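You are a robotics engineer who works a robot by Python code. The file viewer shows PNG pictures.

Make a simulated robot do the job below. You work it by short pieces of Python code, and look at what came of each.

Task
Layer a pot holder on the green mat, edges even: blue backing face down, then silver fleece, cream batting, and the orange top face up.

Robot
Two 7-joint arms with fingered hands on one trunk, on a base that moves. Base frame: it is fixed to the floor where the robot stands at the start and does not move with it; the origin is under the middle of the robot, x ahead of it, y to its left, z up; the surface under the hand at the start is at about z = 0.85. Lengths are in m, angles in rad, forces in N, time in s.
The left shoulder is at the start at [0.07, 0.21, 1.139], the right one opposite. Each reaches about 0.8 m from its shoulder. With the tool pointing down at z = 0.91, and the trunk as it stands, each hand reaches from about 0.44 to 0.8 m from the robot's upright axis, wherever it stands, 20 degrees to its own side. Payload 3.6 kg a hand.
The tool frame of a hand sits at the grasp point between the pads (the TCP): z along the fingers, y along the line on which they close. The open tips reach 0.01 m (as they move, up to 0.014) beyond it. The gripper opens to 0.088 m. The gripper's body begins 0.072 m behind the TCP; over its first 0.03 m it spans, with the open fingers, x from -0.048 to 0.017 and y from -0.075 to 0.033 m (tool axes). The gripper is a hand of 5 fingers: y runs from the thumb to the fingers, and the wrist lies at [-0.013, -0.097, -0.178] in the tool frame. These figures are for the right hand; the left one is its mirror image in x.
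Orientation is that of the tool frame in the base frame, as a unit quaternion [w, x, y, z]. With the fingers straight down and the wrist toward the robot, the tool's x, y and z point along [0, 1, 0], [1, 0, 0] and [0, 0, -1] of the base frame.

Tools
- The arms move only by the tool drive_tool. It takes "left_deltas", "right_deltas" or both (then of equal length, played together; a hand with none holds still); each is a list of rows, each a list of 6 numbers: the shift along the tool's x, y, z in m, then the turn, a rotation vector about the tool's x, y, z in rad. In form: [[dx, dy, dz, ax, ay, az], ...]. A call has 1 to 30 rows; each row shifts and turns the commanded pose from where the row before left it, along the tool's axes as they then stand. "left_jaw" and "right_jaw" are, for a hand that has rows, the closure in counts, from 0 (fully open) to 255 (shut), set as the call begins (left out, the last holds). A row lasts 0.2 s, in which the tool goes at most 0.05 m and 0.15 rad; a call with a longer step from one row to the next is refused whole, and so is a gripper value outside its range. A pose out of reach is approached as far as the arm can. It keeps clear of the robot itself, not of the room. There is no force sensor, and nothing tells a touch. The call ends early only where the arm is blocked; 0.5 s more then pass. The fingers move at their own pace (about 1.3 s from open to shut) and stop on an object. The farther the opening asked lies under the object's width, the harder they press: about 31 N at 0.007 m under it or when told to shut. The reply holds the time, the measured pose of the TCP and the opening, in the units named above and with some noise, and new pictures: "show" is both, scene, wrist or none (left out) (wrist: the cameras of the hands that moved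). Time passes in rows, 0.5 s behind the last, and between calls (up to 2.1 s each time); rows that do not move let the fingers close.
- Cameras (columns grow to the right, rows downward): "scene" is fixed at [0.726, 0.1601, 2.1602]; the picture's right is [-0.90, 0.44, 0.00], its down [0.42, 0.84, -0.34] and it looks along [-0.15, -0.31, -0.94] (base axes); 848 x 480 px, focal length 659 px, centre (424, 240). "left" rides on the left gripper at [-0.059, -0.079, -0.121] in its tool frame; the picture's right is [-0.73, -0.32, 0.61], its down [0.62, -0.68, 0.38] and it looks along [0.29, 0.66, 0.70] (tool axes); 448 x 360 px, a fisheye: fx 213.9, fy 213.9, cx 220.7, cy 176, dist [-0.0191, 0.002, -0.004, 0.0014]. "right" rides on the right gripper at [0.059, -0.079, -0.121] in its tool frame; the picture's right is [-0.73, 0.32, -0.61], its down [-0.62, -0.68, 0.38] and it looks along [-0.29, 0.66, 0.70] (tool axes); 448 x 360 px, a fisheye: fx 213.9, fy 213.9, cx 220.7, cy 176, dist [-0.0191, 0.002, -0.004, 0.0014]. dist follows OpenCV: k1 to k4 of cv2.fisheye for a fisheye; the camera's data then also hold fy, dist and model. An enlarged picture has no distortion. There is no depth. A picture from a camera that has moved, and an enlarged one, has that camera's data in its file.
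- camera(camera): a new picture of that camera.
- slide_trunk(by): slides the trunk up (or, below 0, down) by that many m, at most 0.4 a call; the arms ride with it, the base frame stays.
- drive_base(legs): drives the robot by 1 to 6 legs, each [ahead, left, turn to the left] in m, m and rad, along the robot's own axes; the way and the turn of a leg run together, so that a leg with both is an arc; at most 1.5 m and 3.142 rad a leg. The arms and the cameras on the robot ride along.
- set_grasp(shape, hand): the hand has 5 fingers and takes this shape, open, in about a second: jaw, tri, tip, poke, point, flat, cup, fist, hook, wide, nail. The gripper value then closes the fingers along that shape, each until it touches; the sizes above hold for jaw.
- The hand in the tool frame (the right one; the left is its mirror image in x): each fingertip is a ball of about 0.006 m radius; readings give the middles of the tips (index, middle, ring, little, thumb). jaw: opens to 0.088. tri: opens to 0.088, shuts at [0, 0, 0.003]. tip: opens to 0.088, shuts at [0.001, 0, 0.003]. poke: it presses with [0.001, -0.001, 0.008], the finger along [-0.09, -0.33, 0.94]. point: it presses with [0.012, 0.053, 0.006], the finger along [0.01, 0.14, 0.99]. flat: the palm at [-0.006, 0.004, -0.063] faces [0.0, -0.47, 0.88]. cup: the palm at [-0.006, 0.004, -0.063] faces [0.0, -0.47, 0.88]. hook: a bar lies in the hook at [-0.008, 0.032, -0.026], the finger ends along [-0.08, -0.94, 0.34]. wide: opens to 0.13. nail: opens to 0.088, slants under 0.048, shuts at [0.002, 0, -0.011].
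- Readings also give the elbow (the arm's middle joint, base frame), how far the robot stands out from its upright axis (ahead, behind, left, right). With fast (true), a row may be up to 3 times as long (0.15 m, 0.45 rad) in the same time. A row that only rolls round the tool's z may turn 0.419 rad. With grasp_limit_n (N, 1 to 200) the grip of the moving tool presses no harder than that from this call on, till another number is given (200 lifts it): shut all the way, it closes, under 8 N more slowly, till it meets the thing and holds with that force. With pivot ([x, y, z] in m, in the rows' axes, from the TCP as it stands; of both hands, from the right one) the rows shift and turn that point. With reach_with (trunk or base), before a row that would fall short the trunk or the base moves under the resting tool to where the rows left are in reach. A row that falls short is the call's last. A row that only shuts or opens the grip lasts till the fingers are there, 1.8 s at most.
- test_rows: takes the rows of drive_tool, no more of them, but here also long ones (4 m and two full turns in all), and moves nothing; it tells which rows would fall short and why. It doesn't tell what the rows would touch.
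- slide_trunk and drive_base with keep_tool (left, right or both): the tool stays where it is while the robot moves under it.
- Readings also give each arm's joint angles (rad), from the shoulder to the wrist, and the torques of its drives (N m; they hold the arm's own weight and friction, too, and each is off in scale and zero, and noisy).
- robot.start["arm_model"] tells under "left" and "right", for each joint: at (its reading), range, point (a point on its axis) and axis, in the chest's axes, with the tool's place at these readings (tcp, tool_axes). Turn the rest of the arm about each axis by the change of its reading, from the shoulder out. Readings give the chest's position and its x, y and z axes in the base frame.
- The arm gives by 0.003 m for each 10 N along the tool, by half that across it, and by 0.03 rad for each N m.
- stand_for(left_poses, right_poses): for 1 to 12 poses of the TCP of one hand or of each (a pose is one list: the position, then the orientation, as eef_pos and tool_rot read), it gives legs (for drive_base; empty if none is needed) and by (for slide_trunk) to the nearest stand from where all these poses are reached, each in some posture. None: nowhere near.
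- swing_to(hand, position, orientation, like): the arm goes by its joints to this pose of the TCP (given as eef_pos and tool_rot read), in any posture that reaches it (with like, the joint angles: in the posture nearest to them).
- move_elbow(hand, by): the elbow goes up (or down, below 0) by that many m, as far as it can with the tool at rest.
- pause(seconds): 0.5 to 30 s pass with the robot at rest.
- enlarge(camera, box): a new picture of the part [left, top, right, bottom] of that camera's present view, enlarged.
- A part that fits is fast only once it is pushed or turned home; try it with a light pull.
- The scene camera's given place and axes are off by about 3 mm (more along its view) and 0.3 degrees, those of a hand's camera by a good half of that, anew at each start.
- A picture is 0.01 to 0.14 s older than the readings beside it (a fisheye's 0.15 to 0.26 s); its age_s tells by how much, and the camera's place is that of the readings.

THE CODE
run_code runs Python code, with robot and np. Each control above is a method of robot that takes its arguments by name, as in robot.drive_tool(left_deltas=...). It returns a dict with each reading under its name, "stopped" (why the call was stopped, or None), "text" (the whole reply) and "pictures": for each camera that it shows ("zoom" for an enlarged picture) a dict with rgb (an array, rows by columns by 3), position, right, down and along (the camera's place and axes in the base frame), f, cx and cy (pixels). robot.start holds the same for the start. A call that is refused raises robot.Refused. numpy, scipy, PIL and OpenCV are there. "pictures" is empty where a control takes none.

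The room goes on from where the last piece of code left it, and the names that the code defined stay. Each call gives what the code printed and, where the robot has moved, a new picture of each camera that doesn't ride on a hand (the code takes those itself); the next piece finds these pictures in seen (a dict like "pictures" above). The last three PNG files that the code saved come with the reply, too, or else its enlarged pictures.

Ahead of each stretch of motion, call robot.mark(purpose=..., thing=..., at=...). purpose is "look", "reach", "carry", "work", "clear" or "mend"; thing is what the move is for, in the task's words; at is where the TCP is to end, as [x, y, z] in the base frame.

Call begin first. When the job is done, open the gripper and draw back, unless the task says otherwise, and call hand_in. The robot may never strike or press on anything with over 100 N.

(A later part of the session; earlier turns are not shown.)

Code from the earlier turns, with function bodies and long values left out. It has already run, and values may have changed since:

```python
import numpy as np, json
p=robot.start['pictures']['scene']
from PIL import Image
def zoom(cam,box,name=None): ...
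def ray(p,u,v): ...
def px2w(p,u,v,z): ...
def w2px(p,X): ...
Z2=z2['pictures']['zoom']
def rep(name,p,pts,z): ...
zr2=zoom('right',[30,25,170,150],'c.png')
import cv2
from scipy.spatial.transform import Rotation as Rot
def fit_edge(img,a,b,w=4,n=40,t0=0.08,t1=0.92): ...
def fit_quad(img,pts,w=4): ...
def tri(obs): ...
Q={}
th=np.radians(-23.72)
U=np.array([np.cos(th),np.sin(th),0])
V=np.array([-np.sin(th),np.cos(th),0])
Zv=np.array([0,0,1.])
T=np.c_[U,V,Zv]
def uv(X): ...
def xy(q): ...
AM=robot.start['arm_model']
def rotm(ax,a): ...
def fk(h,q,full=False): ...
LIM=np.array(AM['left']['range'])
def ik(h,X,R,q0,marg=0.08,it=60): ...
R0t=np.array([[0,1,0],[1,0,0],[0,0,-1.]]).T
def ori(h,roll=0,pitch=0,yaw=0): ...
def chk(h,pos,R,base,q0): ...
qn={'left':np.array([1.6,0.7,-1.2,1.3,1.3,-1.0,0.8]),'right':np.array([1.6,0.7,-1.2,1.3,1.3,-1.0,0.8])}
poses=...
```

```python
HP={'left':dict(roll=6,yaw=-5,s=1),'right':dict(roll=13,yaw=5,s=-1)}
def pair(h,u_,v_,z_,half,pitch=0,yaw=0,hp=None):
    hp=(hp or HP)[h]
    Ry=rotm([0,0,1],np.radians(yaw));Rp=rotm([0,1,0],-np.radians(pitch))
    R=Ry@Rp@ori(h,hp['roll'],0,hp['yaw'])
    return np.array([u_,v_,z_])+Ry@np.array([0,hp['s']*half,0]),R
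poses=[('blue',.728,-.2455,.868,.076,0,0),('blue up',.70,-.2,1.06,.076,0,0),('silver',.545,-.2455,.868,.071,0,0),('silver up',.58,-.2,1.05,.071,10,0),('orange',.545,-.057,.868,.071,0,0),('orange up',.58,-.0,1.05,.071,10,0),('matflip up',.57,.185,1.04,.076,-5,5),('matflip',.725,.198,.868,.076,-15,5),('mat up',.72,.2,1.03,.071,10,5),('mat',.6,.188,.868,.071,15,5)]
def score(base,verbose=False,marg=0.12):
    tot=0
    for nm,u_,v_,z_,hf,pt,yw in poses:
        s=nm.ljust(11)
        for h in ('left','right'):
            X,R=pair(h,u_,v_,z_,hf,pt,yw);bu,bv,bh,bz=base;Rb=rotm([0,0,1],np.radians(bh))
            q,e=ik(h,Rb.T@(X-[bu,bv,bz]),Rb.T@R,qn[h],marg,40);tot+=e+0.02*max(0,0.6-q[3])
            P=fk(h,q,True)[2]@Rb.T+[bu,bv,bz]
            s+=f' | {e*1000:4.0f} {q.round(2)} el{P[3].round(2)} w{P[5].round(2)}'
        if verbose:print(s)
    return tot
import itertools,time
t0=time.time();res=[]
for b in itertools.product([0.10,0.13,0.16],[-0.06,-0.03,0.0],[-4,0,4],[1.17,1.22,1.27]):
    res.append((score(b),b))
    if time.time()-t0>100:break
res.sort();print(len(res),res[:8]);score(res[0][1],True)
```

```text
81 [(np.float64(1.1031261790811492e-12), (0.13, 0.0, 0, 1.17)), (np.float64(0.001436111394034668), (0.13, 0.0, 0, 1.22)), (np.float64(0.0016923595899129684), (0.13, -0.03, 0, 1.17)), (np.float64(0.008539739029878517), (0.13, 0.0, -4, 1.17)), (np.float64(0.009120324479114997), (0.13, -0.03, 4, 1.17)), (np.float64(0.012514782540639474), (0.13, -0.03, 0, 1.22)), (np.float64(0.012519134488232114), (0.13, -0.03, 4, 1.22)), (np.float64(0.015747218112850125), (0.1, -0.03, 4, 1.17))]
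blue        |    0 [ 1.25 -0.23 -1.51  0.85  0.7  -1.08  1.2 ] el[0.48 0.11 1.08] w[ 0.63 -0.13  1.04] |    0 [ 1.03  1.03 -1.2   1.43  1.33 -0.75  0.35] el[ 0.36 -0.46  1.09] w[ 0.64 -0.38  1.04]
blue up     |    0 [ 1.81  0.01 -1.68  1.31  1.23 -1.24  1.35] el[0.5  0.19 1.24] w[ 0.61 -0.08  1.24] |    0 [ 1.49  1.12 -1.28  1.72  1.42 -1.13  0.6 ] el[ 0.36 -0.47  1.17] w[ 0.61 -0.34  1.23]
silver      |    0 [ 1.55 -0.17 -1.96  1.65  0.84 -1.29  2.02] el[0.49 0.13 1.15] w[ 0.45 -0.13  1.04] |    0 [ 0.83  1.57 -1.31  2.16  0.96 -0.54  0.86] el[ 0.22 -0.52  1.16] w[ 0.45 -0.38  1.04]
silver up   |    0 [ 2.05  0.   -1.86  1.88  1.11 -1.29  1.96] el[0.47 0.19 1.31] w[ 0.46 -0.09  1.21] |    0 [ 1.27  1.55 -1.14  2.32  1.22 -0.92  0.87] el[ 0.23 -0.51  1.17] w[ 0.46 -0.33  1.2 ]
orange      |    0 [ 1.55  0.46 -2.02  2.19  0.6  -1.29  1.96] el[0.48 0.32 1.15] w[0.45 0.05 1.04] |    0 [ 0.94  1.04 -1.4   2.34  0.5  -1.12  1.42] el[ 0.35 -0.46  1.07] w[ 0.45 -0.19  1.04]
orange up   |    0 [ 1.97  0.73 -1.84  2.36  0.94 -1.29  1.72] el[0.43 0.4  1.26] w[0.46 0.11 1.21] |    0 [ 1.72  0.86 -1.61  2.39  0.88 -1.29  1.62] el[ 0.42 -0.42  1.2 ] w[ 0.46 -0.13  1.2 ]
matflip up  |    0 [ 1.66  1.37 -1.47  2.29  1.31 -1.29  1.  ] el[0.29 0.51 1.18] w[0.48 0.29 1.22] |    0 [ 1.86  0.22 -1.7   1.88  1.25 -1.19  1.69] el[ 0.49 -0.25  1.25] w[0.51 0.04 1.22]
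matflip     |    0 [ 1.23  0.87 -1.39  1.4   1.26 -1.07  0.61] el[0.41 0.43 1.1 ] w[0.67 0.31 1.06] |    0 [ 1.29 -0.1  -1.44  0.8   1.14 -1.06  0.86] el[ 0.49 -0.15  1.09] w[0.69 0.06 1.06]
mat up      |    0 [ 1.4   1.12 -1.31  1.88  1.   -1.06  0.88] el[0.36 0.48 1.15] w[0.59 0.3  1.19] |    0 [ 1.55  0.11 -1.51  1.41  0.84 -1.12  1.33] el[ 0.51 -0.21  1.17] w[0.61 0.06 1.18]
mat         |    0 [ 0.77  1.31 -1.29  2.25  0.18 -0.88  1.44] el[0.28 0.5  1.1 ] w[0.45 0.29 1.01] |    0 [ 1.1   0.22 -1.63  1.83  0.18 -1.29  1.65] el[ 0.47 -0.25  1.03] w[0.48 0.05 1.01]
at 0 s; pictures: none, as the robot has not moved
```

```python
HP={'left':dict(roll=4,yaw=-2,s=1),'right':dict(roll=16,yaw=6,s=-1)}
poses=[('blue',.728,-.2455,.868,.076,0,0),('blue up',.70,-.2,1.06,.076,0,0),('silver',.545,-.2455,.868,.071,0,0),('silver up',.58,-.2,1.05,.071,10,0),('orange',.545,-.057,.868,.071,0,0),('orange up',.58,-.0,1.05,.071,10,0),('matflip up',.565,.175,1.04,.076,-5,5),('matflip',.72,.188,.868,.076,-15,5),('mat up',.72,.19,1.03,.071,10,5),('mat',.595,.177,.868,.071,15,5)]
res=[]
for b in itertools.product([0.125,0.14,0.155],[-0.04,-0.025,-0.01],[-3,0],[1.139,1.19]):
    res.append((round(score(b,marg=0.15),4),b))
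res.sort();print(res[:14]);score(res[0][1],True)
r=robot.camera(camera='scene');print(r.keys());print(r['text'])
st=robot.enlarge(camera='left',box=[230,260,448,360])['pictures']['zoom']
```

```text
[(np.float64(0.0), (0.125, -0.025, 0, 1.139)), (np.float64(0.0), (0.125, -0.01, 0, 1.139)), (np.float64(0.0007), (0.125, -0.04, 0, 1.139)), (np.float64(0.003), (0.125, -0.01, -3, 1.139)), (np.float64(0.0032), (0.125, -0.01, 0, 1.19)), (np.float64(0.0048), (0.125, -0.025, 0, 1.19)), (np.float64(0.0102), (0.125, -0.04, 0, 1.19)), (np.float64(0.0122), (0.125, -0.025, -3, 1.139)), (np.float64(0.0123), (0.125, -0.01, -3, 1.19)), (np.float64(0.0226), (0.125, -0.025, -3, 1.19)), (np.float64(0.0284), (0.14, -0.025, 0, 1.139)), (np.float64(0.0297), (0.14, -0.04, 0, 1.139)), (np.float64(0.0307), (0.125, -0.04, -3, 1.139)), (np.float64(0.0327), (0.14, -0.01, 0, 1.139))]
blue        |    0 [ 1.35 -0.16 -1.55  0.97  0.77 -1.17  1.27] el[0.48 0.11 1.07] w[ 0.63 -0.14  1.04] |    0 [ 1.08  1.02 -1.19  1.46  1.38 -0.8   0.37] el[ 0.36 -0.48  1.06] w[ 0.64 -0.39  1.04]
blue up     |    0 [ 1.91  0.04 -1.72  1.32  1.33 -1.27  1.34] el[0.48 0.17 1.24] w[ 0.6  -0.1   1.24] |    0 [ 1.56  1.06 -1.28  1.69  1.48 -1.16  0.63] el[ 0.37 -0.49  1.15] w[ 0.61 -0.35  1.23]
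silver      |    0 [ 1.71 -0.15 -1.99  1.74  0.98 -1.29  2.08] el[0.49 0.11 1.17] w[ 0.45 -0.15  1.04] |    0 [ 0.89  1.56 -1.27  2.21  1.08 -0.61  0.83] el[ 0.22 -0.54  1.13] w[ 0.46 -0.39  1.04]
silver up   |    0 [ 2.17  0.05 -1.87  1.9   1.23 -1.29  1.94] el[0.45 0.18 1.31] w[ 0.45 -0.1   1.21] |    0 [ 1.36  1.47 -1.13  2.3   1.31 -1.    0.89] el[ 0.25 -0.54  1.14] w[ 0.46 -0.34  1.2 ]
orange      |    0 [ 1.71  0.49 -2.07  2.26  0.71 -1.29  2.  ] el[0.47 0.31 1.17] w[0.45 0.04 1.04] |    0 [ 1.05  1.   -1.41  2.35  0.6  -1.14  1.45] el[ 0.36 -0.48  1.05] w[ 0.46 -0.2   1.04]
orange up   |    0 [ 2.11  0.78 -1.88  2.35  1.06 -1.29  1.67] el[0.4  0.38 1.25] w[0.45 0.1  1.21] |    0 [ 1.79  0.79 -1.57  2.33  0.98 -1.26  1.62] el[ 0.42 -0.43  1.19] w[ 0.46 -0.14  1.2 ]
matflip up  |    0 [ 2.25  1.35 -2.    2.26  1.41 -1.29  1.02] el[0.27 0.48 1.19] w[0.48 0.27 1.22] |    0 [ 1.89  0.21 -1.65  1.84  1.31 -1.18  1.66] el[ 0.48 -0.27  1.23] w[0.5  0.02 1.21]
matflip     |    0 [ 1.32  0.9  -1.43  1.44  1.25 -1.14  0.66] el[0.4  0.41 1.09] w[0.66 0.29 1.06] |    0 [ 1.33 -0.1  -1.42  0.81  1.21 -1.06  0.87] el[ 0.49 -0.17  1.07] w[0.69 0.04 1.05]
mat up      |    0 [ 1.51  1.11 -1.34  1.85  1.03 -1.14  0.88] el[0.35 0.45 1.14] w[0.59 0.28 1.19] |    0 [ 1.6   0.08 -1.48  1.35  0.92 -1.09  1.27] el[ 0.5  -0.23  1.15] w[0.62 0.04 1.18]
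mat         |    0 [ 0.87  1.36 -1.31  2.31  0.27 -0.96  1.43] el[0.27 0.48 1.09] w[0.45 0.26 1.01] |    0 [ 1.1   0.21 -1.54  1.85  0.23 -1.29  1.58] el[ 0.47 -0.27  1.  ] w[0.48 0.02 1.01]
dict_keys(['stopped', 'text', 'taken', 'pictures'])
taken
at 0 s; pictures: 020_zoom.png
```

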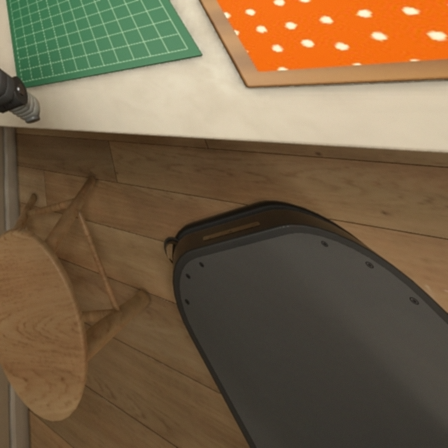

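```python
def q2R(q): return Rot.from_quat([q[1],q[2],q[3],q[0]]).as_matrix()
def meas(r,h): return uv(r[h+'_eef_pos']), T.T@q2R(r[h+'_tool_rot'])
tgt=xy([0.122,-0.02,0])[:2]-np.array([-0.001,-0.002]);a=th-0.001
M=np.array([[np.sin(a),-(1-np.cos(a))],[1-np.cos(a),np.sin(a)]])/a
leg=np.linalg.solve(M,tgt);print(leg,a)
robot.mark(purpose='reach',thing='blue backing',at=xy([0.728,-0.32,0.89]).tolist())
r=robot.drive_base(legs=[[float(leg[0]),float(leg[1]),float(a)]]);print(r['text'])
r=robot.set_grasp(shape='tip',hand='right');r=robot.set_grasp(shape='tip',hand='left');print(r['text'])
for h in ('left','right'):print(meas(r,h))
print(uv(r['chest position']))
```

```text
[ 0.1167 -0.0427] -0.41499209857305497
clock: 2.3
left_eef_pos: [0.6085, -0.331, 1.0972]
left_tool_rot: [-0.002, 0.838, 0.546, 0.0]
left_opening: 0.0876
left_shape: jaw
left_fingertips: [[-0.005, 0.0491, 0.0023], [0.0093, 0.0497, 0.003], [0.0226, 0.0503, -0.0002], [0.036, 0.0481, -0.0159], [-0.0005, -0.0505, 0.0009]]
left_joint angles: [1.969, 0.201, -1.658, 1.466, 1.34, -1.412, 1.293]
left_joint torques: [19.84, 1.68, 6.64, -3.23, -0.39, 0.32, 0.07]
left_elbow: [0.5239, 0.0133, 1.2564]
right_eef_pos: [0.2608, -0.6131, 1.178]
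right_tool_rot: [-0.001, 0.838, 0.545, 0.0]
right_opening: 0.0877
right_shape: jaw
right_fingertips: [[0.0046, 0.0491, 0.002], [-0.0083, 0.0496, 0.0038], [-0.023, 0.0507, 0.0004], [-0.0357, 0.0478, -0.0164], [0.0005, -0.0495, 0.0003]]
right_joint angles: [0.88, 1.943, -0.321, 1.984, 1.878, -1.367, 0.279]
right_joint torques: [2.73, 9.24, 5.42, -1.67, -0.22, 0.32, -0.02]
right_elbow: [-0.0916, -0.5282, 1.2252]
trunk travel left (down, up): [-0.675, 0.265]
robot x, y, heading: [0.1012, -0.0667, -0.416]
stands out: [0.632, 0.267, 0.303, 0.571]
chest position: [0.1058, -0.0674, 1.1391]
chest axes: [[0.9146, -0.4044, -0.0018], [0.4044, 0.9146, 0.0013], [0.0011, -0.002, 1.0]]
clock: 4.1
left_eef_pos: [0.6074, -0.3315, 1.0979]
left_tool_rot: [-0.002, 0.838, 0.546, 0.0]
left_opening: 0.0859
left_shape: tip
left_fingertips: [[-0.0002, 0.0479, 0.0021], [0.0079, -0.0028, -0.0355], [0.0212, -0.0062, -0.0419], [0.0308, -0.0083, -0.0462], [-0.0005, -0.0505, 0.0009]]
left_joint angles: [1.969, 0.201, -1.658, 1.464, 1.34, -1.412, 1.293]
left_joint torques: [20.13, 2.17, 6.73, -3.31, -0.4, 0.3, 0.12]
left_elbow: [0.5239, 0.0133, 1.2564]
right_eef_pos: [0.2607, -0.6121, 1.1761]
right_tool_rot: [-0.001, 0.838, 0.545, 0.0]
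right_opening: 0.0829
right_shape: tip
right_fingertips: [[0.0, 0.0496, 0.0024], [-0.0081, -0.003, -0.0387], [-0.0203, -0.0063, -0.0473], [-0.0308, -0.0066, -0.052], [0.0005, -0.0495, 0.0003]]
right_joint angles: [0.88, 1.941, -0.323, 1.984, 1.878, -1.367, 0.279]
right_joint torques: [2.69, 9.33, 5.66, -1.54, -0.15, 0.27, 0.03]
right_elbow: [-0.0894, -0.5256, 1.2254]
trunk travel left (down, up): [-0.675, 0.265]
robot x, y, heading: [0.1013, -0.0667, -0.416]
stands out: [0.625, 0.267, 0.303, 0.571]
chest position: [0.106, -0.0678, 1.1391]
chest axes: [[0.9146, -0.4044, -0.0021], [0.4044, 0.9146, 0.0016], [0.0013, -0.0023, 1.0]]
(array([ 0.6894, -0.0592,  1.0979]), array([[ 0.0019,  1.    , -0.0033],
       [ 1.    , -0.0019,  0.0022],
       [ 0.0022, -0.0034, -1.    ]]))
(array([ 0.4849, -0.4555,  1.1761]), array([[ 0.0036,  1.    , -0.0017],
       [ 1.    , -0.0035,  0.0011],
       [ 0.0011, -0.0017, -1.    ]]))
[ 0.1243 -0.0194  1.1391]
at 4 s; pictures: scene
```

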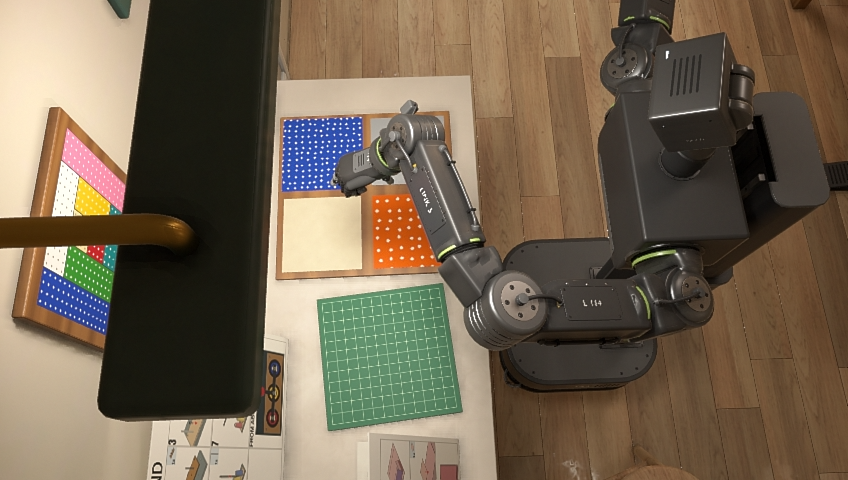

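```python
CMD={'left':[np.array([0.6899,-0.0588,1.0976]),meas(r,'left')[1]],'right':[np.array([0.4851,-0.4559,1.177]),meas(r,'right')[1]]}
LAST={'r':r}
def to_rows(h,seq,start=None):
    X,R=start or CMD[h];rows=[]
    for X2,R2 in seq:
        rows.append(np.r_[R.T@(X2-X),Rot.from_matrix(R.T@R2).as_rotvec()].tolist());X,R=X2,R2
    return rows
def ease(n,k=0.3):
    t=np.linspace(0,1,401);w=np.minimum(1,np.minimum(t,1-t)/k+0.15);c=np.r_[0,np.cumsum((w[1:]+w[:-1])/2)];c/=c[-1]
    return np.interp(np.arange(1,n+1)/n,t,c)
def lerp(A,B,s):
    return A[0]+(B[0]-A[0])*s, A[1]@Rot.from_rotvec(Rot.from_matrix(A[1].T@B[1]).as_rotvec()*s).as_matrix()
def line(A,B,n,e=True): return [lerp(A,B,s) for s in (ease(n) if e else np.arange(1,n+1)/n)]
def test(seqs):
    t=robot.test_rows(**{h+'_deltas':to_rows(h,s) for h,s in seqs.items()});print(t['text']);return t
def report(r):
    for h in ('left','right'):
        X,R=meas(r,h);ft=np.array(r[h+'_fingertips'])
        print(h,'pos',X,'err mm',((X-CMD[h][0])*1000).round(1),'rot err',np.degrees(Rot.from_matrix(R@CMD[h][1].T).as_rotvec()).round(2),'open',r[h+'_opening'])
        print('    index',X+R@ft[0],'thumb',X+R@ft[4],'loc',ft[0],ft[4]);print('    q',r[h+'_joint angles'],'tq',r[h+'_joint torques'],'el',uv(r[h+'_elbow']).round(2))
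    print('stopped',r['stopped'],'chest',uv(r['chest position']),'t',r['clock'])
def go(seqs,quiet=False,**kw):
    r=robot.drive_tool(**{h+'_deltas':to_rows(h,s) for h,s in seqs.items()},**kw)
    for h,s in seqs.items(): CMD[h]=[s[-1][0].copy(),s[-1][1].copy()]
    LAST['r']=r
    if r['stopped'] or 'short' in r['text']: print('!!!',r['text'])
    if not quiet: report(r)
    return r
HS=('left','right')
way=[(.728,-.2455,.90,.076,0,0),(.728,-.2455,.868,.076,0,0),(.77,-.2455,.95,.076,0,0),(.76,-.2,1.06,.076,0,0),(.6,0,1.06,.076,0,3),(.565,.175,1.04,.076,-5,5),(.66,.183,.95,.076,-15,5),(.72,.188,.868,.076,-20,5)]
t=test({h:[pair(h,*w) for w in way] for h in HS})
print(t.keys())
```

```text
every row is in reach
left fingertips at the last pose, as now bent (base frame): [[0.8, -0.061, 0.851], [0.771, -0.038, 0.903], [0.775, -0.025, 0.909], [0.779, -0.015, 0.914], [0.715, -0.028, 0.885]]
right fingertips at the last pose, as now bent (base frame): [[0.754, -0.196, 0.851], [0.714, -0.209, 0.903], [0.709, -0.223, 0.907], [0.706, -0.233, 0.909], [0.663, -0.177, 0.885]]
dict_keys(['stopped', 'text', 'every row is in reach', 'left fingertips at the last pose, as now bent (base frame)', 'right fingertips at the last pose, as now bent (base frame)', 'pictures'])
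at 4 s; pictures: scene
```

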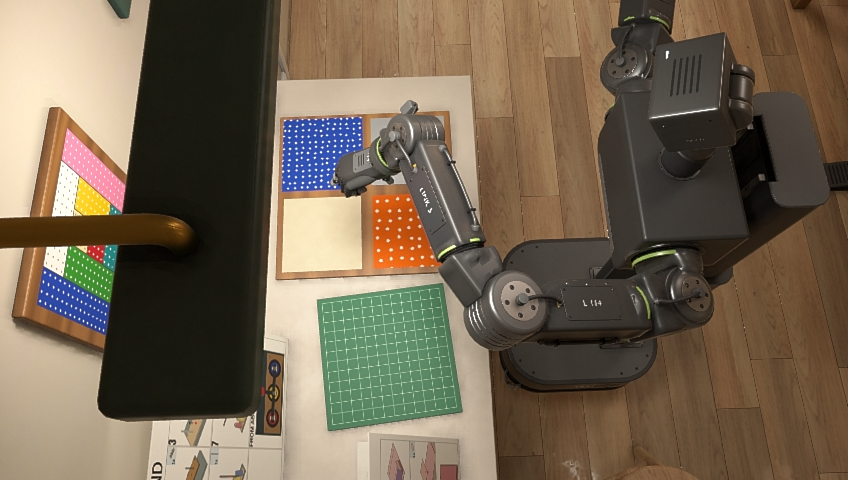

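```python
robot.mark(purpose='reach',thing='blue backing',at=xy([0.728,-0.3215,0.868]).tolist())
seqs={}
for h in HS:
    B=pair(h,.728,-.2445,.888,.076)
    s=[]
    for k in ease(13):
        X,R=lerp(CMD[h],B,min(1,k*1.0));kk=1-(1-k)**1.5
        X[:2]=CMD[h][0][:2]+(B[0][:2]-CMD[h][0][:2])*kk;s.append((X,R))
    seqs[h]=s;print(np.abs(np.linalg.norm(np.array(to_rows(h,s))[:,:3],axis=1)).max())
r=go(seqs,left_jaw=172,right_jaw=172,show='wrist')
def wrist(boxL=None,boxR=None):
    out={}
    for h,b in (('left',boxL),('right',boxR)):
        out[h]=zoom(h,b or [124,100,324,300])
    Image.fromarray(np.hstack([out[h]['rgb'] for h in HS])).resize((1344,672)).save('w.png');return out
def raw():
    P={h:robot.camera(camera=h)['pictures'][h] for h in HS}
    Image.fromarray(np.hstack([P[h]['rgb'] for h in HS])).resize((1344,540)).save('raw.png');return P
P=raw();Wz=wrist()
```

```text
0.02528669873386855
0.045646005076834764
left pos [ 0.7286 -0.1694  0.8883] err mm [ 0.6 -0.9  0.3] rot err [0.12 0.28 0.2 ] open 0.0279
    index [ 0.7478 -0.1704  0.8859] thumb [ 0.7082 -0.1686  0.8857] loc [-0.0002  0.0192  0.0023] [ 0.0004 -0.0204  0.0027]
    q [1.47, -0.159, -1.672, 0.993, 0.927, -1.155, 1.325] tq [21.4, -0.42, 5.73, -0.94, -0.34, 0.32, 0.1] el [0.49 0.11 1.1 ]
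right pos [ 0.7268 -0.3183  0.89  ] err mm [-1.2  2.2  2. ] rot err [-0.26 -0.1  -0.19] open 0.0287
    index [ 0.7471 -0.3166  0.8875] thumb [ 0.7057 -0.319   0.8876] loc [-0.001   0.0203  0.0023] [ 0.0007 -0.0211  0.0027]
    q [-1.129, 2.257, 0.618, 1.51, 2.066, -0.319, 0.262] tq [16.5, 4.45, 5.48, -1.28, -0.08, 0.33, 0.04] el [ 0.39 -0.46  1.21]
stopped None chest [ 0.1256 -0.0207  1.1375] t 8.1
at 8 s; pictures: scene, raw.png, w.png
```

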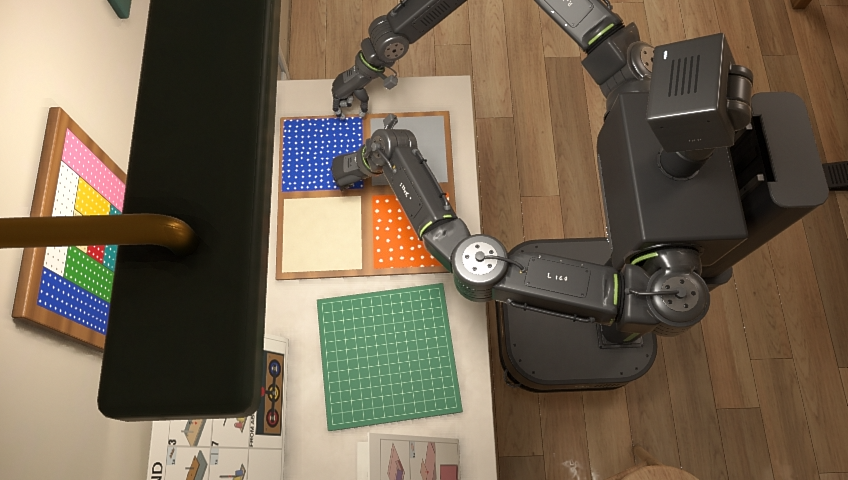

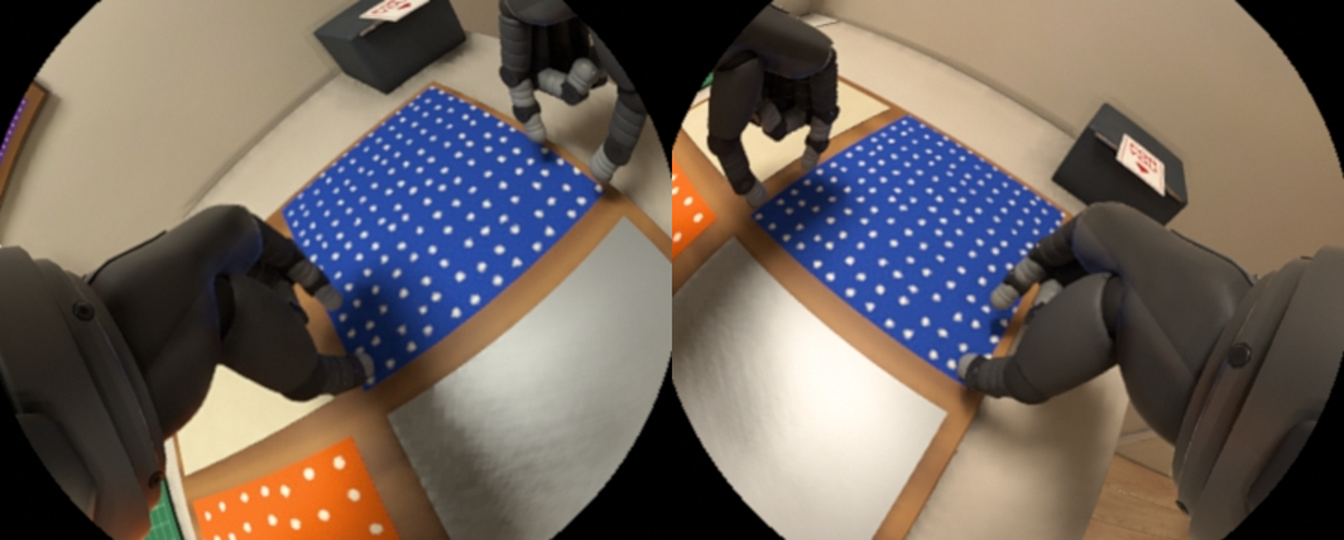

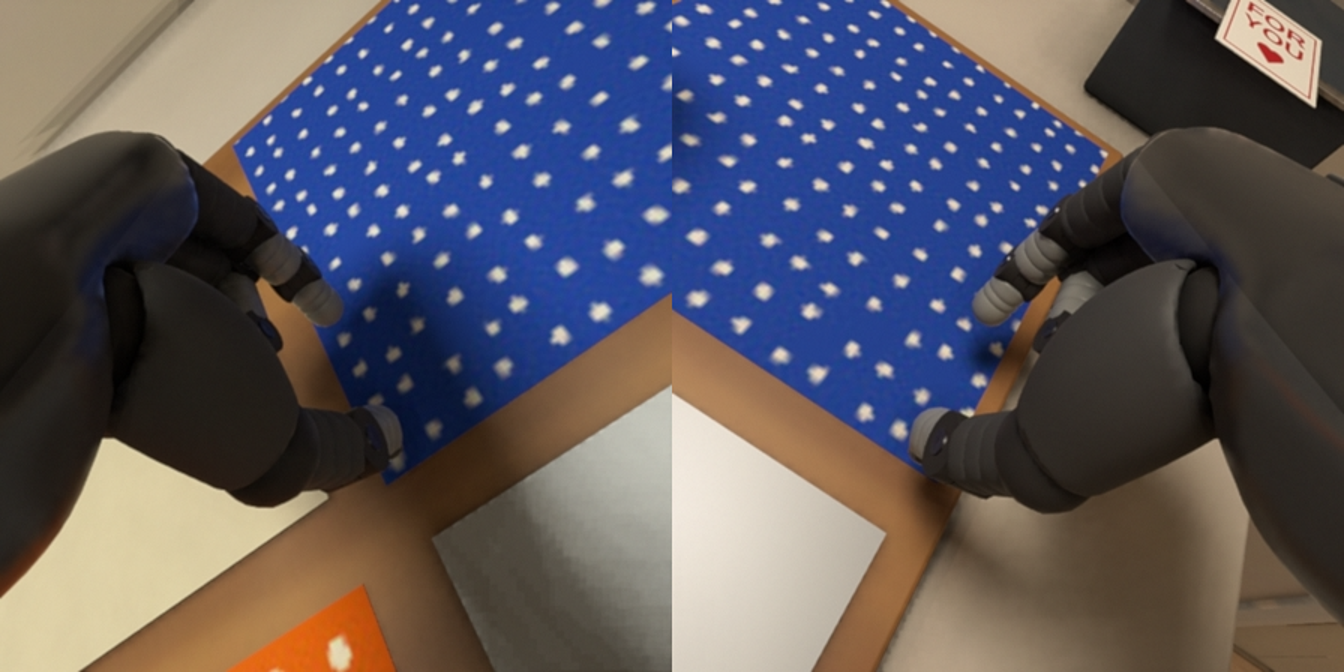

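```python
def dense(h,way,n=4):
    s=[];A=CMD[h]
    for w in way:
        B=pair(h,*w);s+=line(A,B,n,False);A=B
    return s
t=test({h:dense(h,way[1:],4) for h in HS})
def fish_ray(p,u,v):
    x=cv2.fisheye.undistortPoints(np.array([[[u,v]]],float),np.array([[p['f'],0,p['cx']],[0,p['fy'],p['cy']],[0,0,1]]),np.array(p['dist']))[0,0]
    d=p['along']+x[0]*p['right']+x[1]*p['down'];return d/np.linalg.norm(d)
Wb=np.array([px2w(Q['blue'][0],*q,.8585) for q in Q['blue'][1]])
ZL=zoom('left',[130,40,420,280]);ZR=zoom('right',[40,60,290,280])
def edge_line(zz,A,B,t0,t1,z,w=6):
    a=w2px(zz,A+(B-A)*t0);b=w2px(zz,A+(B-A)*t1);m,u=fit_edge(zz['rgb'],a,b,w,40,0,1)
    return uv(px2w(zz,*(m+u*((a-m)@u)),z)),uv(px2w(zz,*(m+u*((b-m)@u)),z))
for z in (.857,.859):
    print('z',z)
    for nm,zz in (('L',ZL),('R',ZR)):
        print(nm,'near',*edge_line(zz,Wb[1],Wb[2],.15,.85,z),'far',*edge_line(zz,Wb[0],Wb[3],.15,.85,z,4))
        print(nm,'right',*edge_line(zz,Wb[1],Wb[0],.55,.95,z,4),'left',*edge_line(zz,Wb[2],Wb[3],.55,.95,z,4))
Image.fromarray(np.hstack([ZL['rgb'],ZR['rgb']])).save('a.png')
```

```text
right hand would fall short: row 18, 19, 20, 21, 22, 23, 24, 25, 26, 27, 28 (row 18: joint 1, 2 at its end (1 is at the shoulder); short by 0.029 m and 0.017 rad; the last pose is in reach with the trunk moved by -0.05 m; with reach_with the robot looks for a place from which the rows are in reach)
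left fingertips at the last pose, as now bent (base frame): [[0.775, -0.051, 0.859], [0.773, -0.038, 0.907], [0.777, -0.025, 0.913], [0.781, -0.016, 0.918], [0.739, -0.038, 0.873]]
right fingertips at the last pose, as now bent (base frame): [[0.727, -0.19, 0.859], [0.714, -0.208, 0.902], [0.709, -0.222, 0.907], [0.707, -0.232, 0.909], [0.689, -0.182, 0.873]]
z 0.857
L near [ 0.7057 -0.3084  0.857 ] [ 0.7052 -0.1832  0.857 ] far [ 0.8814 -0.3076  0.857 ] [ 0.8822 -0.1832  0.857 ]
L right [ 0.8038 -0.3354  0.857 ] [ 0.8747 -0.3348  0.857 ] left [ 0.8033 -0.1553  0.857 ] [ 0.8768 -0.147   0.857 ]
R near [ 0.705  -0.3074  0.857 ] [ 0.7043 -0.1828  0.857 ] far [ 0.8816 -0.3072  0.857 ] [ 0.8903 -0.1806  0.857 ]
R right [ 0.8033 -0.3332  0.857 ] [ 0.8744 -0.3326  0.857 ] left [ 0.8041 -0.154   0.857 ] [ 0.8746 -0.1553  0.857 ]
z 0.859
L near [ 0.7049 -0.3072  0.859 ] [ 0.7045 -0.1836  0.859 ] far [ 0.8785 -0.3065  0.859 ] [ 0.8792 -0.1837  0.859 ]
L right [ 0.8018 -0.3338  0.859 ] [ 0.8719 -0.3333  0.859 ] left [ 0.8013 -0.1561  0.859 ] [ 0.8739 -0.1479  0.859 ]
R near [ 0.7043 -0.3073  0.859 ] [ 0.7036 -0.1843  0.859 ] far [ 0.8788 -0.3071  0.859 ] [ 0.8873 -0.182   0.859 ]
R right [ 0.8014 -0.3328  0.859 ] [ 0.8716 -0.3322  0.859 ] left [ 0.8022 -0.1558  0.859 ] [ 0.8718 -0.1571  0.859 ]
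at 8 s; pictures: scene, a.png
```

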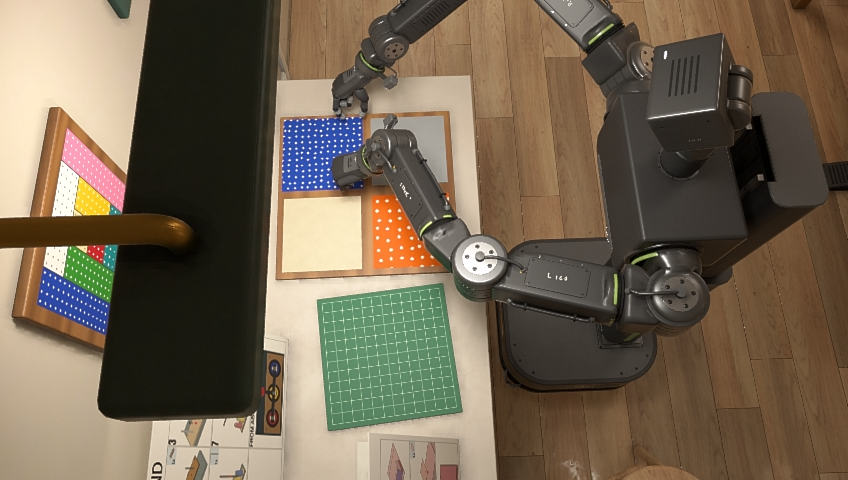

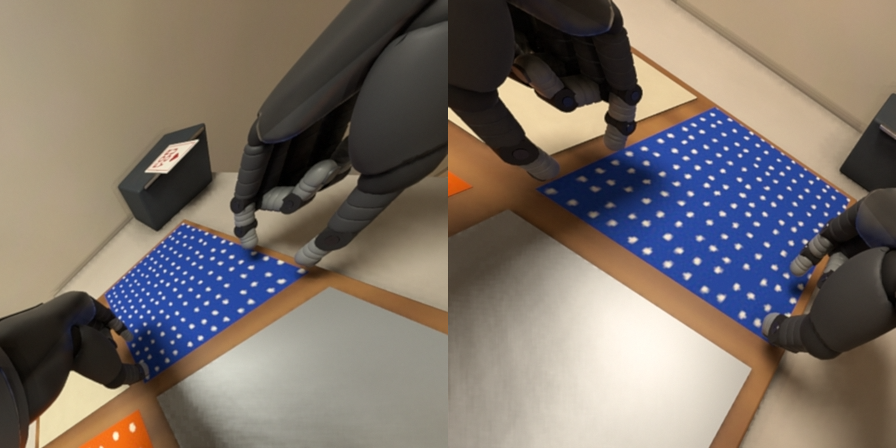

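```python
def chest(r): return uv(r['chest position']), T.T@np.array(r['chest axes']).T
cp,cR=chest(r);print(cp,cR)
def FK(h,q,full=False):
    o=fk(h,q,True);return (cp+cR@o[0],cR@o[1],o[2]@cR.T+cp) if full else (cp+cR@o[0],cR@o[1])
def IK(h,X,R,q0,marg=0.1): return ik(h,cR.T@(X-cp),cR.T@R,q0,marg)
qa=np.array(r['right_joint angles']);print(FK('right',qa)[0])
for tgt_ in [(.728,-.2445,.90,.076),(.70,-.26,.95,.076)]:
  for q0 in ([1.08,1.02,-1.19,1.46,1.38,-0.8,0.37],):
    qb,e=IK('right',*pair('right',*tgt_),q0);print(qb,e)
    for s in np.linspace(0,1,11):
        X,R,P=FK('right',qa+(qb-qa)*s,True);print(round(s,1),X.round(3),'el',P[3].round(2),'w',P[5].round(2),R[:,2].round(2))
```

```text
[ 0.1256 -0.0207  1.1375] [[ 1.      0.0023  0.0034]
 [-0.0023  1.     -0.0018]
 [-0.0034  0.0018  1.    ]]
[ 0.7254 -0.317   0.892 ]
[ 1.0925  1.0272 -1.1009  1.4907  1.3715 -0.9067  0.3741] 2.113145868759811e-16
0.0 [ 0.725 -0.317  0.892] el [ 0.39 -0.46  1.2 ] w [ 0.63 -0.39  1.06] [-0.02  0.27 -0.96]
0.1 [ 0.714 -0.414  0.931] el [ 0.35 -0.48  1.22] w [ 0.61 -0.46  1.1 ] [ 0.05  0.18 -0.98]
0.2 [ 0.687 -0.492  0.954] el [ 0.3  -0.5   1.23] w [ 0.57 -0.51  1.12] [ 0.09  0.14 -0.99]
0.3 [ 0.653 -0.546  0.956] el [ 0.26 -0.52  1.21] w [ 0.54 -0.56  1.12] [ 0.11  0.14 -0.99]
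0.4 [ 0.626 -0.573  0.941] el [ 0.23 -0.53  1.19] w [ 0.51 -0.58  1.11] [ 0.11  0.17 -0.98]
0.5 [ 0.613 -0.573  0.914] el [ 0.22 -0.54  1.15] w [ 0.5  -0.59  1.08] [ 0.11  0.23 -0.97]
0.6 [ 0.617 -0.548  0.886] el [ 0.22 -0.54  1.12] w [ 0.51 -0.58  1.05] [ 0.09  0.3  -0.95]
0.7 [ 0.637 -0.504  0.867] el [ 0.24 -0.53  1.08] w [ 0.53 -0.55  1.03] [ 0.06  0.35 -0.93]
0.8 [ 0.666 -0.447  0.862] el [ 0.27 -0.52  1.06] w [ 0.56 -0.51  1.03] [ 0.02  0.37 -0.93]
0.9 [ 0.698 -0.383  0.873] el [ 0.32 -0.5   1.06] w [ 0.6  -0.45  1.04] [-0.02  0.35 -0.94]
1.0 [ 0.728 -0.321  0.9  ] el [ 0.36 -0.48  1.07] w [ 0.64 -0.39  1.07] [-0.03  0.27 -0.96]
[ 1.1741  1.1541 -1.1081  1.6233  1.4431 -0.9782  0.4049] 2.874371517430867e-16
0.0 [ 0.725 -0.317  0.892] el [ 0.39 -0.46  1.2 ] w [ 0.63 -0.39  1.06] [-0.02  0.27 -0.96]
0.1 [ 0.714 -0.405  0.934] el [ 0.35 -0.48  1.23] w [ 0.61 -0.45  1.1 ] [ 0.04  0.19 -0.98]
0.2 [ 0.688 -0.475  0.961] el [ 0.3  -0.5   1.23] w [ 0.58 -0.5   1.13] [ 0.07  0.14 -0.99]
0.3 [ 0.656 -0.524  0.97 ] el [ 0.26 -0.52  1.22] w [ 0.54 -0.54  1.14] [ 0.09  0.14 -0.99]
0.4 [ 0.63  -0.55   0.963] el [ 0.24 -0.53  1.2 ] w [ 0.52 -0.57  1.13] [ 0.1   0.18 -0.98]
0.5 [ 0.615 -0.551  0.945] el [ 0.22 -0.53  1.17] w [ 0.5  -0.57  1.11] [ 0.09  0.24 -0.97]
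0.6 [ 0.616 -0.531  0.926] el [ 0.22 -0.54  1.14] w [ 0.51 -0.57  1.09] [ 0.08  0.3  -0.95]
0.7 [ 0.63  -0.493  0.913] el [ 0.23 -0.53  1.11] w [ 0.52 -0.54  1.08] [ 0.05  0.35 -0.94]
0.8 [ 0.652 -0.444  0.912] el [ 0.26 -0.53  1.09] w [ 0.55 -0.51  1.08] [ 0.02  0.37 -0.93]
0.9 [ 0.677 -0.39   0.925] el [ 0.3  -0.51  1.08] w [ 0.58 -0.46  1.09] [-0.01  0.35 -0.94]
1.0 [ 0.7   -0.336  0.95 ] el [ 0.33 -0.5   1.09] w [ 0.61 -0.41  1.12] [-0.03  0.27 -0.96]
at 8 s; pictures: none, as the robot has not moved
```

```python
robot.mark(purpose='mend',thing='right arm posture, for the blue backing',at=xy([0.72,-0.322,0.93]).tolist())
B=(np.array([0.66,-0.38,0.965]),CMD['right'][1])
r=go({'right':line(CMD['right'],B,5)})
cp,cR=chest(r);qa=np.array(r['right_joint angles'])
SW=pair('right',.722,-.2455,.93,.076)
qb,e=IK('right',*SW,[1.08,1.02,-1.19,1.46,1.38,-0.8,0.37]);print(qb,e)
for s in np.linspace(0,1,11):
    X,R,P=FK('right',qa+(qb-qa)*s,True);print(round(s,1),X.round(3),'el',P[3].round(2))
```

```text
left pos [ 0.7288 -0.1692  0.8882] err mm [ 0.8 -0.7  0.2] rot err [0.12 0.28 0.29] open 0.0279
    index [ 0.748  -0.1701  0.8858] thumb [ 0.7084 -0.1684  0.8856] loc [-0.0002  0.0192  0.0023] [ 0.0004 -0.0204  0.0027]
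    q [1.47, -0.159, -1.672, 0.991, 0.929, -1.154, 1.323] tq [21.43, -0.18, 5.68, -0.58, -0.39, 0.3, 0.13] el [0.49 0.11 1.1 ]
right pos [ 0.6588 -0.3786  0.9668] err mm [-1.2  1.4  1.8] rot err [0.02 0.09 0.15] open 0.0287
    index [ 0.679  -0.3767  0.9643] thumb [ 0.6377 -0.3794  0.9644] loc [-0.001   0.0203  0.0023] [ 0.0007 -0.0211  0.0027]
    q [-0.724, 1.937, 0.497, 1.723, 1.957, -0.593, 0.222] tq [11.04, 10.69, 6.98, -1.11, 0.05, 0.26, -0.01] el [ 0.29 -0.51  1.21]
stopped None chest [ 0.1253 -0.021   1.1375] t 9.7
[ 1.1616  1.0621 -1.1208  1.5372  1.3989 -0.9545  0.4021] 3.208328746554934e-16
0.0 [ 0.657 -0.377  0.968] el [ 0.29 -0.51  1.21]
0.1 [ 0.646 -0.428  0.973] el [ 0.26 -0.52  1.2 ]
0.2 [ 0.633 -0.465  0.969] el [ 0.24 -0.53  1.19]
0.3 [ 0.623 -0.486  0.957] el [ 0.23 -0.53  1.16]
0.4 [ 0.62  -0.492  0.941] el [ 0.22 -0.54  1.14]
0.5 [ 0.625 -0.483  0.924] el [ 0.23 -0.53  1.11]
0.6 [ 0.637 -0.462  0.91 ] el [ 0.24 -0.53  1.09]
0.7 [ 0.656 -0.431  0.902] el [ 0.26 -0.52  1.07]
0.8 [ 0.677 -0.395  0.903] el [ 0.29 -0.51  1.07]
0.9 [ 0.7   -0.357  0.912] el [ 0.32 -0.5   1.07]
1.0 [ 0.722 -0.321  0.93 ] el [ 0.35 -0.49  1.08]
at 10 s; pictures: scene
```

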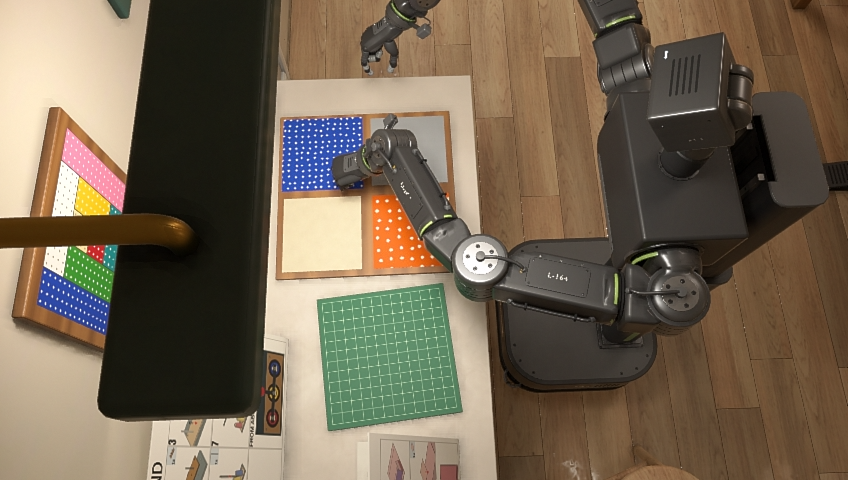

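```python
def R2q(R):
    q=Rot.from_matrix(R).as_quat();return [float(q[3]),float(q[0]),float(q[1]),float(q[2])]
r=robot.swing_to(hand='right',position=xy(SW[0]).tolist(),orientation=R2q(T@SW[1]),like=qb.tolist())
CMD['right']=[SW[0].copy(),SW[1].copy()];LAST['r']=r;report(r)
t=test({h:dense(h,way[1:],4) for h in HS})
```

```text
left pos [ 0.7286 -0.1694  0.8884] err mm [ 0.6 -0.9  0.4] rot err [0.12 0.28 0.29] open 0.0279
    index [ 0.7478 -0.1703  0.886 ] thumb [ 0.7082 -0.1686  0.8858] loc [-0.0002  0.0192  0.0023] [ 0.0004 -0.0204  0.0027]
    q [1.456, -0.159, -1.651, 0.991, 0.906, -1.164, 1.316] tq [21.06, -1.0, 5.62, -0.55, -0.33, 0.34, 0.09] el [0.49 0.11 1.1 ]
right pos [ 0.721  -0.3227  0.9298] err mm [-1.  -1.2 -0.2] rot err [0.28 0.09 0.06] open 0.0287
    index [ 0.7412 -0.3209  0.9273] thumb [ 0.6999 -0.3235  0.9274] loc [-0.001   0.0203  0.0023] [ 0.0007 -0.0211  0.0027]
    q [1.115, 1.058, -1.058, 1.548, 1.379, -0.976, 0.403] tq [14.87, 4.55, 7.29, 0.61, -0.03, 0.37, -0.02] el [ 0.35 -0.48  1.08]
stopped None chest [ 0.1254 -0.0202  1.139 ] t 12.7
every row is in reach
left fingertips at the last pose, as now bent (base frame): [[0.775, -0.051, 0.859], [0.773, -0.038, 0.907], [0.777, -0.025, 0.913], [0.781, -0.016, 0.918], [0.739, -0.038, 0.873]]
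right fingertips at the last pose, as now bent (base frame): [[0.728, -0.192, 0.858], [0.715, -0.211, 0.901], [0.71, -0.225, 0.905], [0.708, -0.234, 0.908], [0.69, -0.184, 0.872]]
at 13 s; pictures: scene
```

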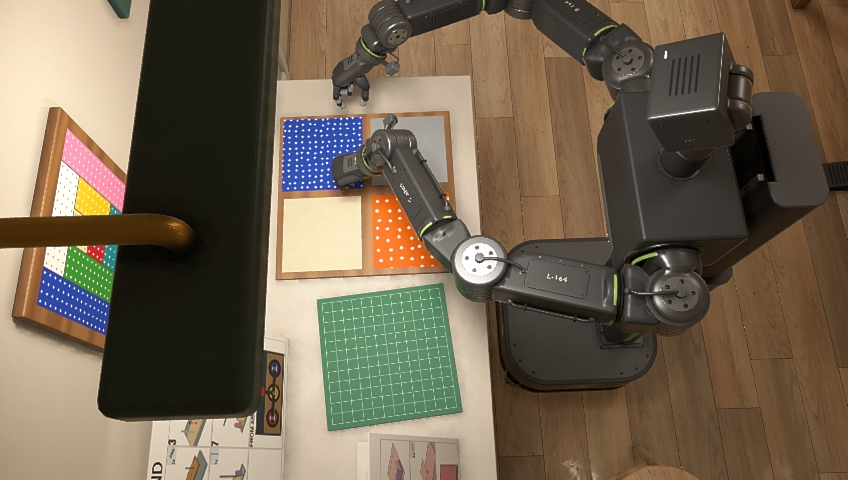

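```python
robot.mark(purpose='reach',thing='blue backing',at=xy([0.7315,-0.32,0.866]).tolist())
GP={'left':np.array([.7293,-.1685,.868]),'right':np.array([.7315,-.320,.868])}
seqs={h:line(CMD[h],(GP[h],CMD[h][1]),6) for h in HS}
r=go(seqs)
seqs={h:line(CMD[h],(GP[h]-[0,0,.003],CMD[h][1]),2) for h in HS}
r=go(seqs)
Wz=wrist([130,170,230,290],[218,170,318,290]);P=raw()
```

```text
left pos [ 0.7289 -0.1676  0.8688] err mm [-0.4  0.9  0.8] rot err [0.06 0.18 0.2 ] open 0.0279
    index [ 0.748  -0.1685  0.8665] thumb [ 0.7085 -0.1667  0.8661] loc [-0.0002  0.0192  0.0023] [ 0.0004 -0.0204  0.0027]
    q [1.407, -0.162, -1.646, 0.97, 0.86, -1.143, 1.314] tq [21.24, -0.75, 5.56, -0.47, -0.29, 0.35, 0.07] el [0.49 0.11 1.09]
right pos [ 0.7319 -0.3193  0.8688] err mm [0.4 0.7 0.8] rot err [-0.09  0.17  0.  ] open 0.0285
    index [ 0.7521 -0.3175  0.8662] thumb [ 0.7107 -0.3201  0.8665] loc [-0.001   0.0203  0.0023] [ 0.0007 -0.0211  0.0027]
    q [1.042, 1.0, -1.11, 1.45, 1.349, -0.848, 0.356] tq [13.62, 4.83, 5.77, 0.55, -0.07, 0.14, -0.07] el [ 0.36 -0.47  1.06]
stopped None chest [ 0.1249 -0.0198  1.1386] t 15.0
left pos [ 0.7299 -0.1684  0.8671] err mm [0.6 0.1 2.1] rot err [0.06 0.18 0.2 ] open 0.0281
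    index [ 0.7491 -0.1694  0.8648] thumb [ 0.7095 -0.1676  0.8644] loc [-0.0002  0.0192  0.0023] [ 0.0004 -0.0204  0.0027]
    q [1.405, -0.164, -1.646, 0.965, 0.859, -1.141, 1.312] tq [19.23, -1.42, 4.58, -0.26, -0.08, 0.18, 0.1] el [0.48 0.11 1.09]
right pos [ 0.7322 -0.3192  0.8683] err mm [0.7 0.8 3.3] rot err [-0.14  0.09 -0.1 ] open 0.0305
    index [ 0.7524 -0.3175  0.8658] thumb [ 0.7113 -0.3209  0.8669] loc [-0.001   0.0203  0.0023] [ 0.0001 -0.0209  0.0015]
    q [1.038, 0.997, -1.11, 1.447, 1.349, -0.843, 0.353] tq [10.92, 5.68, 4.44, 0.75, -0.22, -0.08, -0.02] el [ 0.36 -0.47  1.06]
stopped None chest [ 0.1244 -0.0201  1.1383] t 16.0
at 16 s; pictures: scene, w.png, raw.png
```

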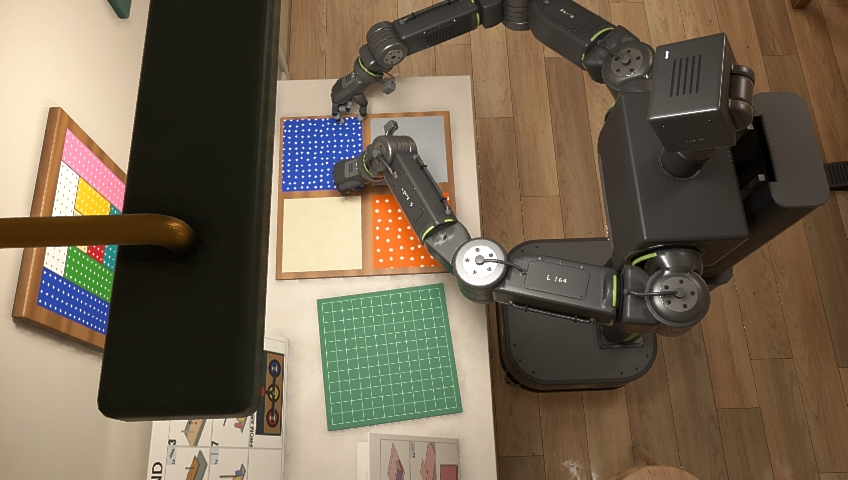

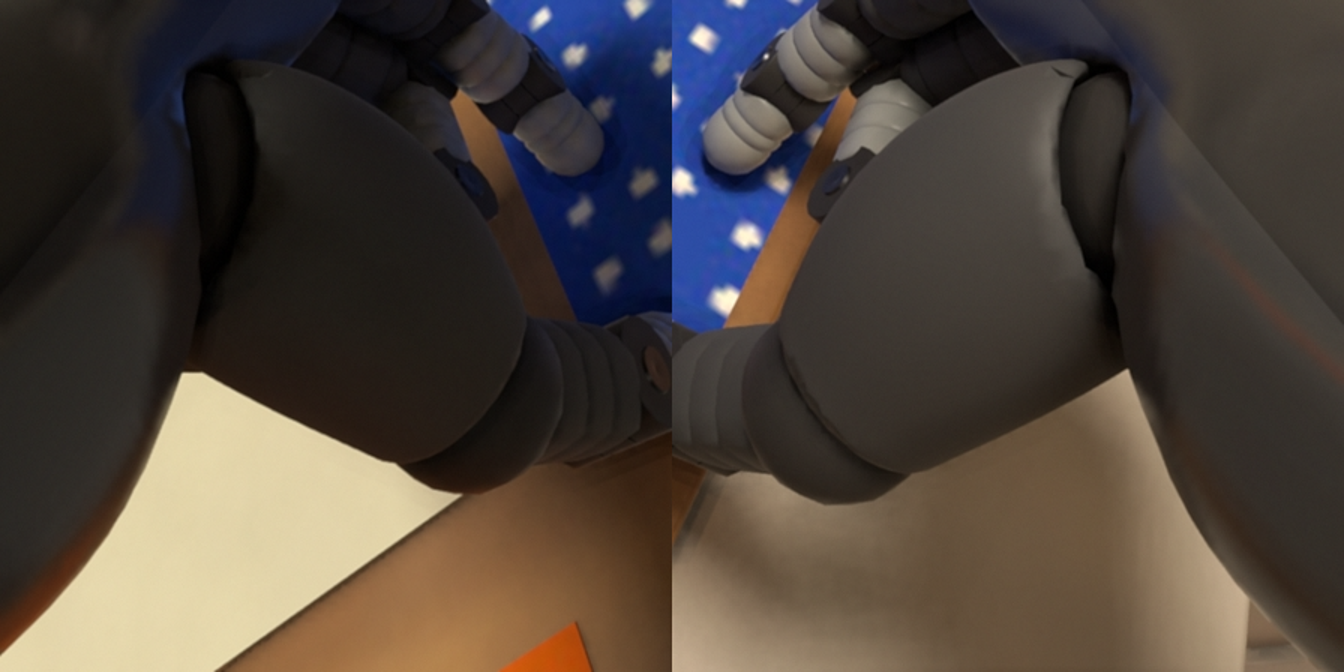

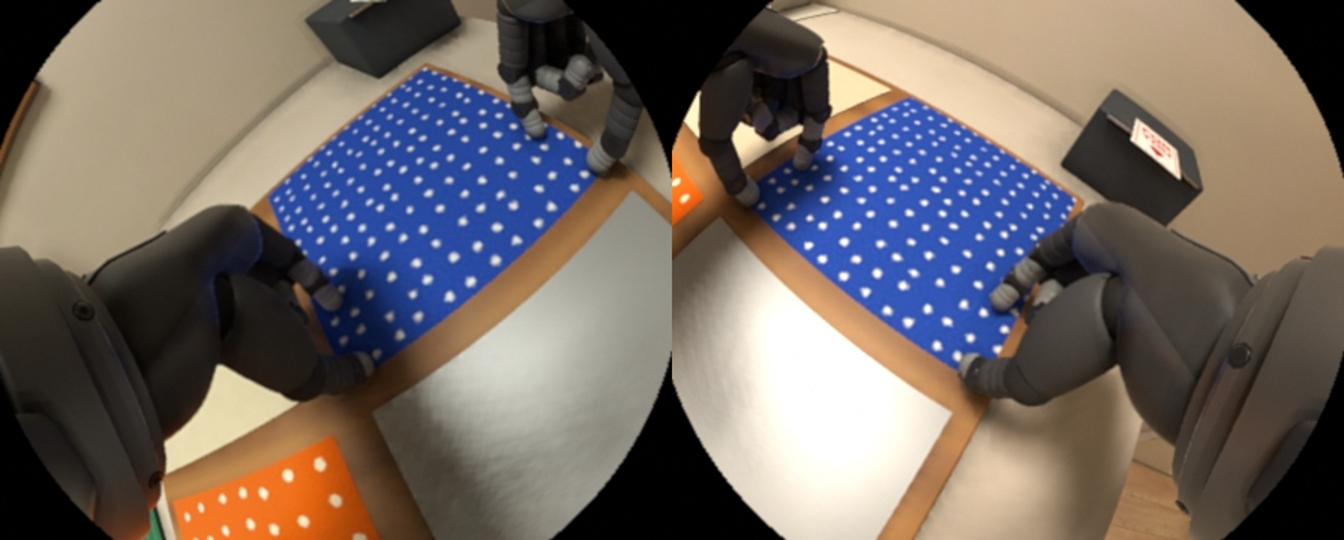

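```python
Wz=wrist([335,65,425,135],[15,85,105,155])
for h,o in (('left','right'),('right','left')):
    X,R=meas(r,o);ft=np.array(r[o+'_fingertips'])
    for k in (0,4):
        c=X+R@ft[k];print(h,k,w2px(Wz[h],xy(c))*1.5,w2px(Wz[h],xy([c[0],c[1],.858]))*1.5, 0.006*Wz[h]['f']*1.5/((xy(c)-Wz[h]['position'])@Wz[h]['along']))
```

```text
left 0 [120.2849 348.8803] [119.3493 374.5632] 24.771935119768234
left 4 [327.8466 391.9709] [314.9552 426.1999] 31.343534363937177
right 0 [580.4724 358.0699] [585.0268 378.9184] 22.827365000680278
right 4 [410.4214 420.0174] [421.4    441.4875] 27.19169917497806
at 16 s; pictures: w.png
```

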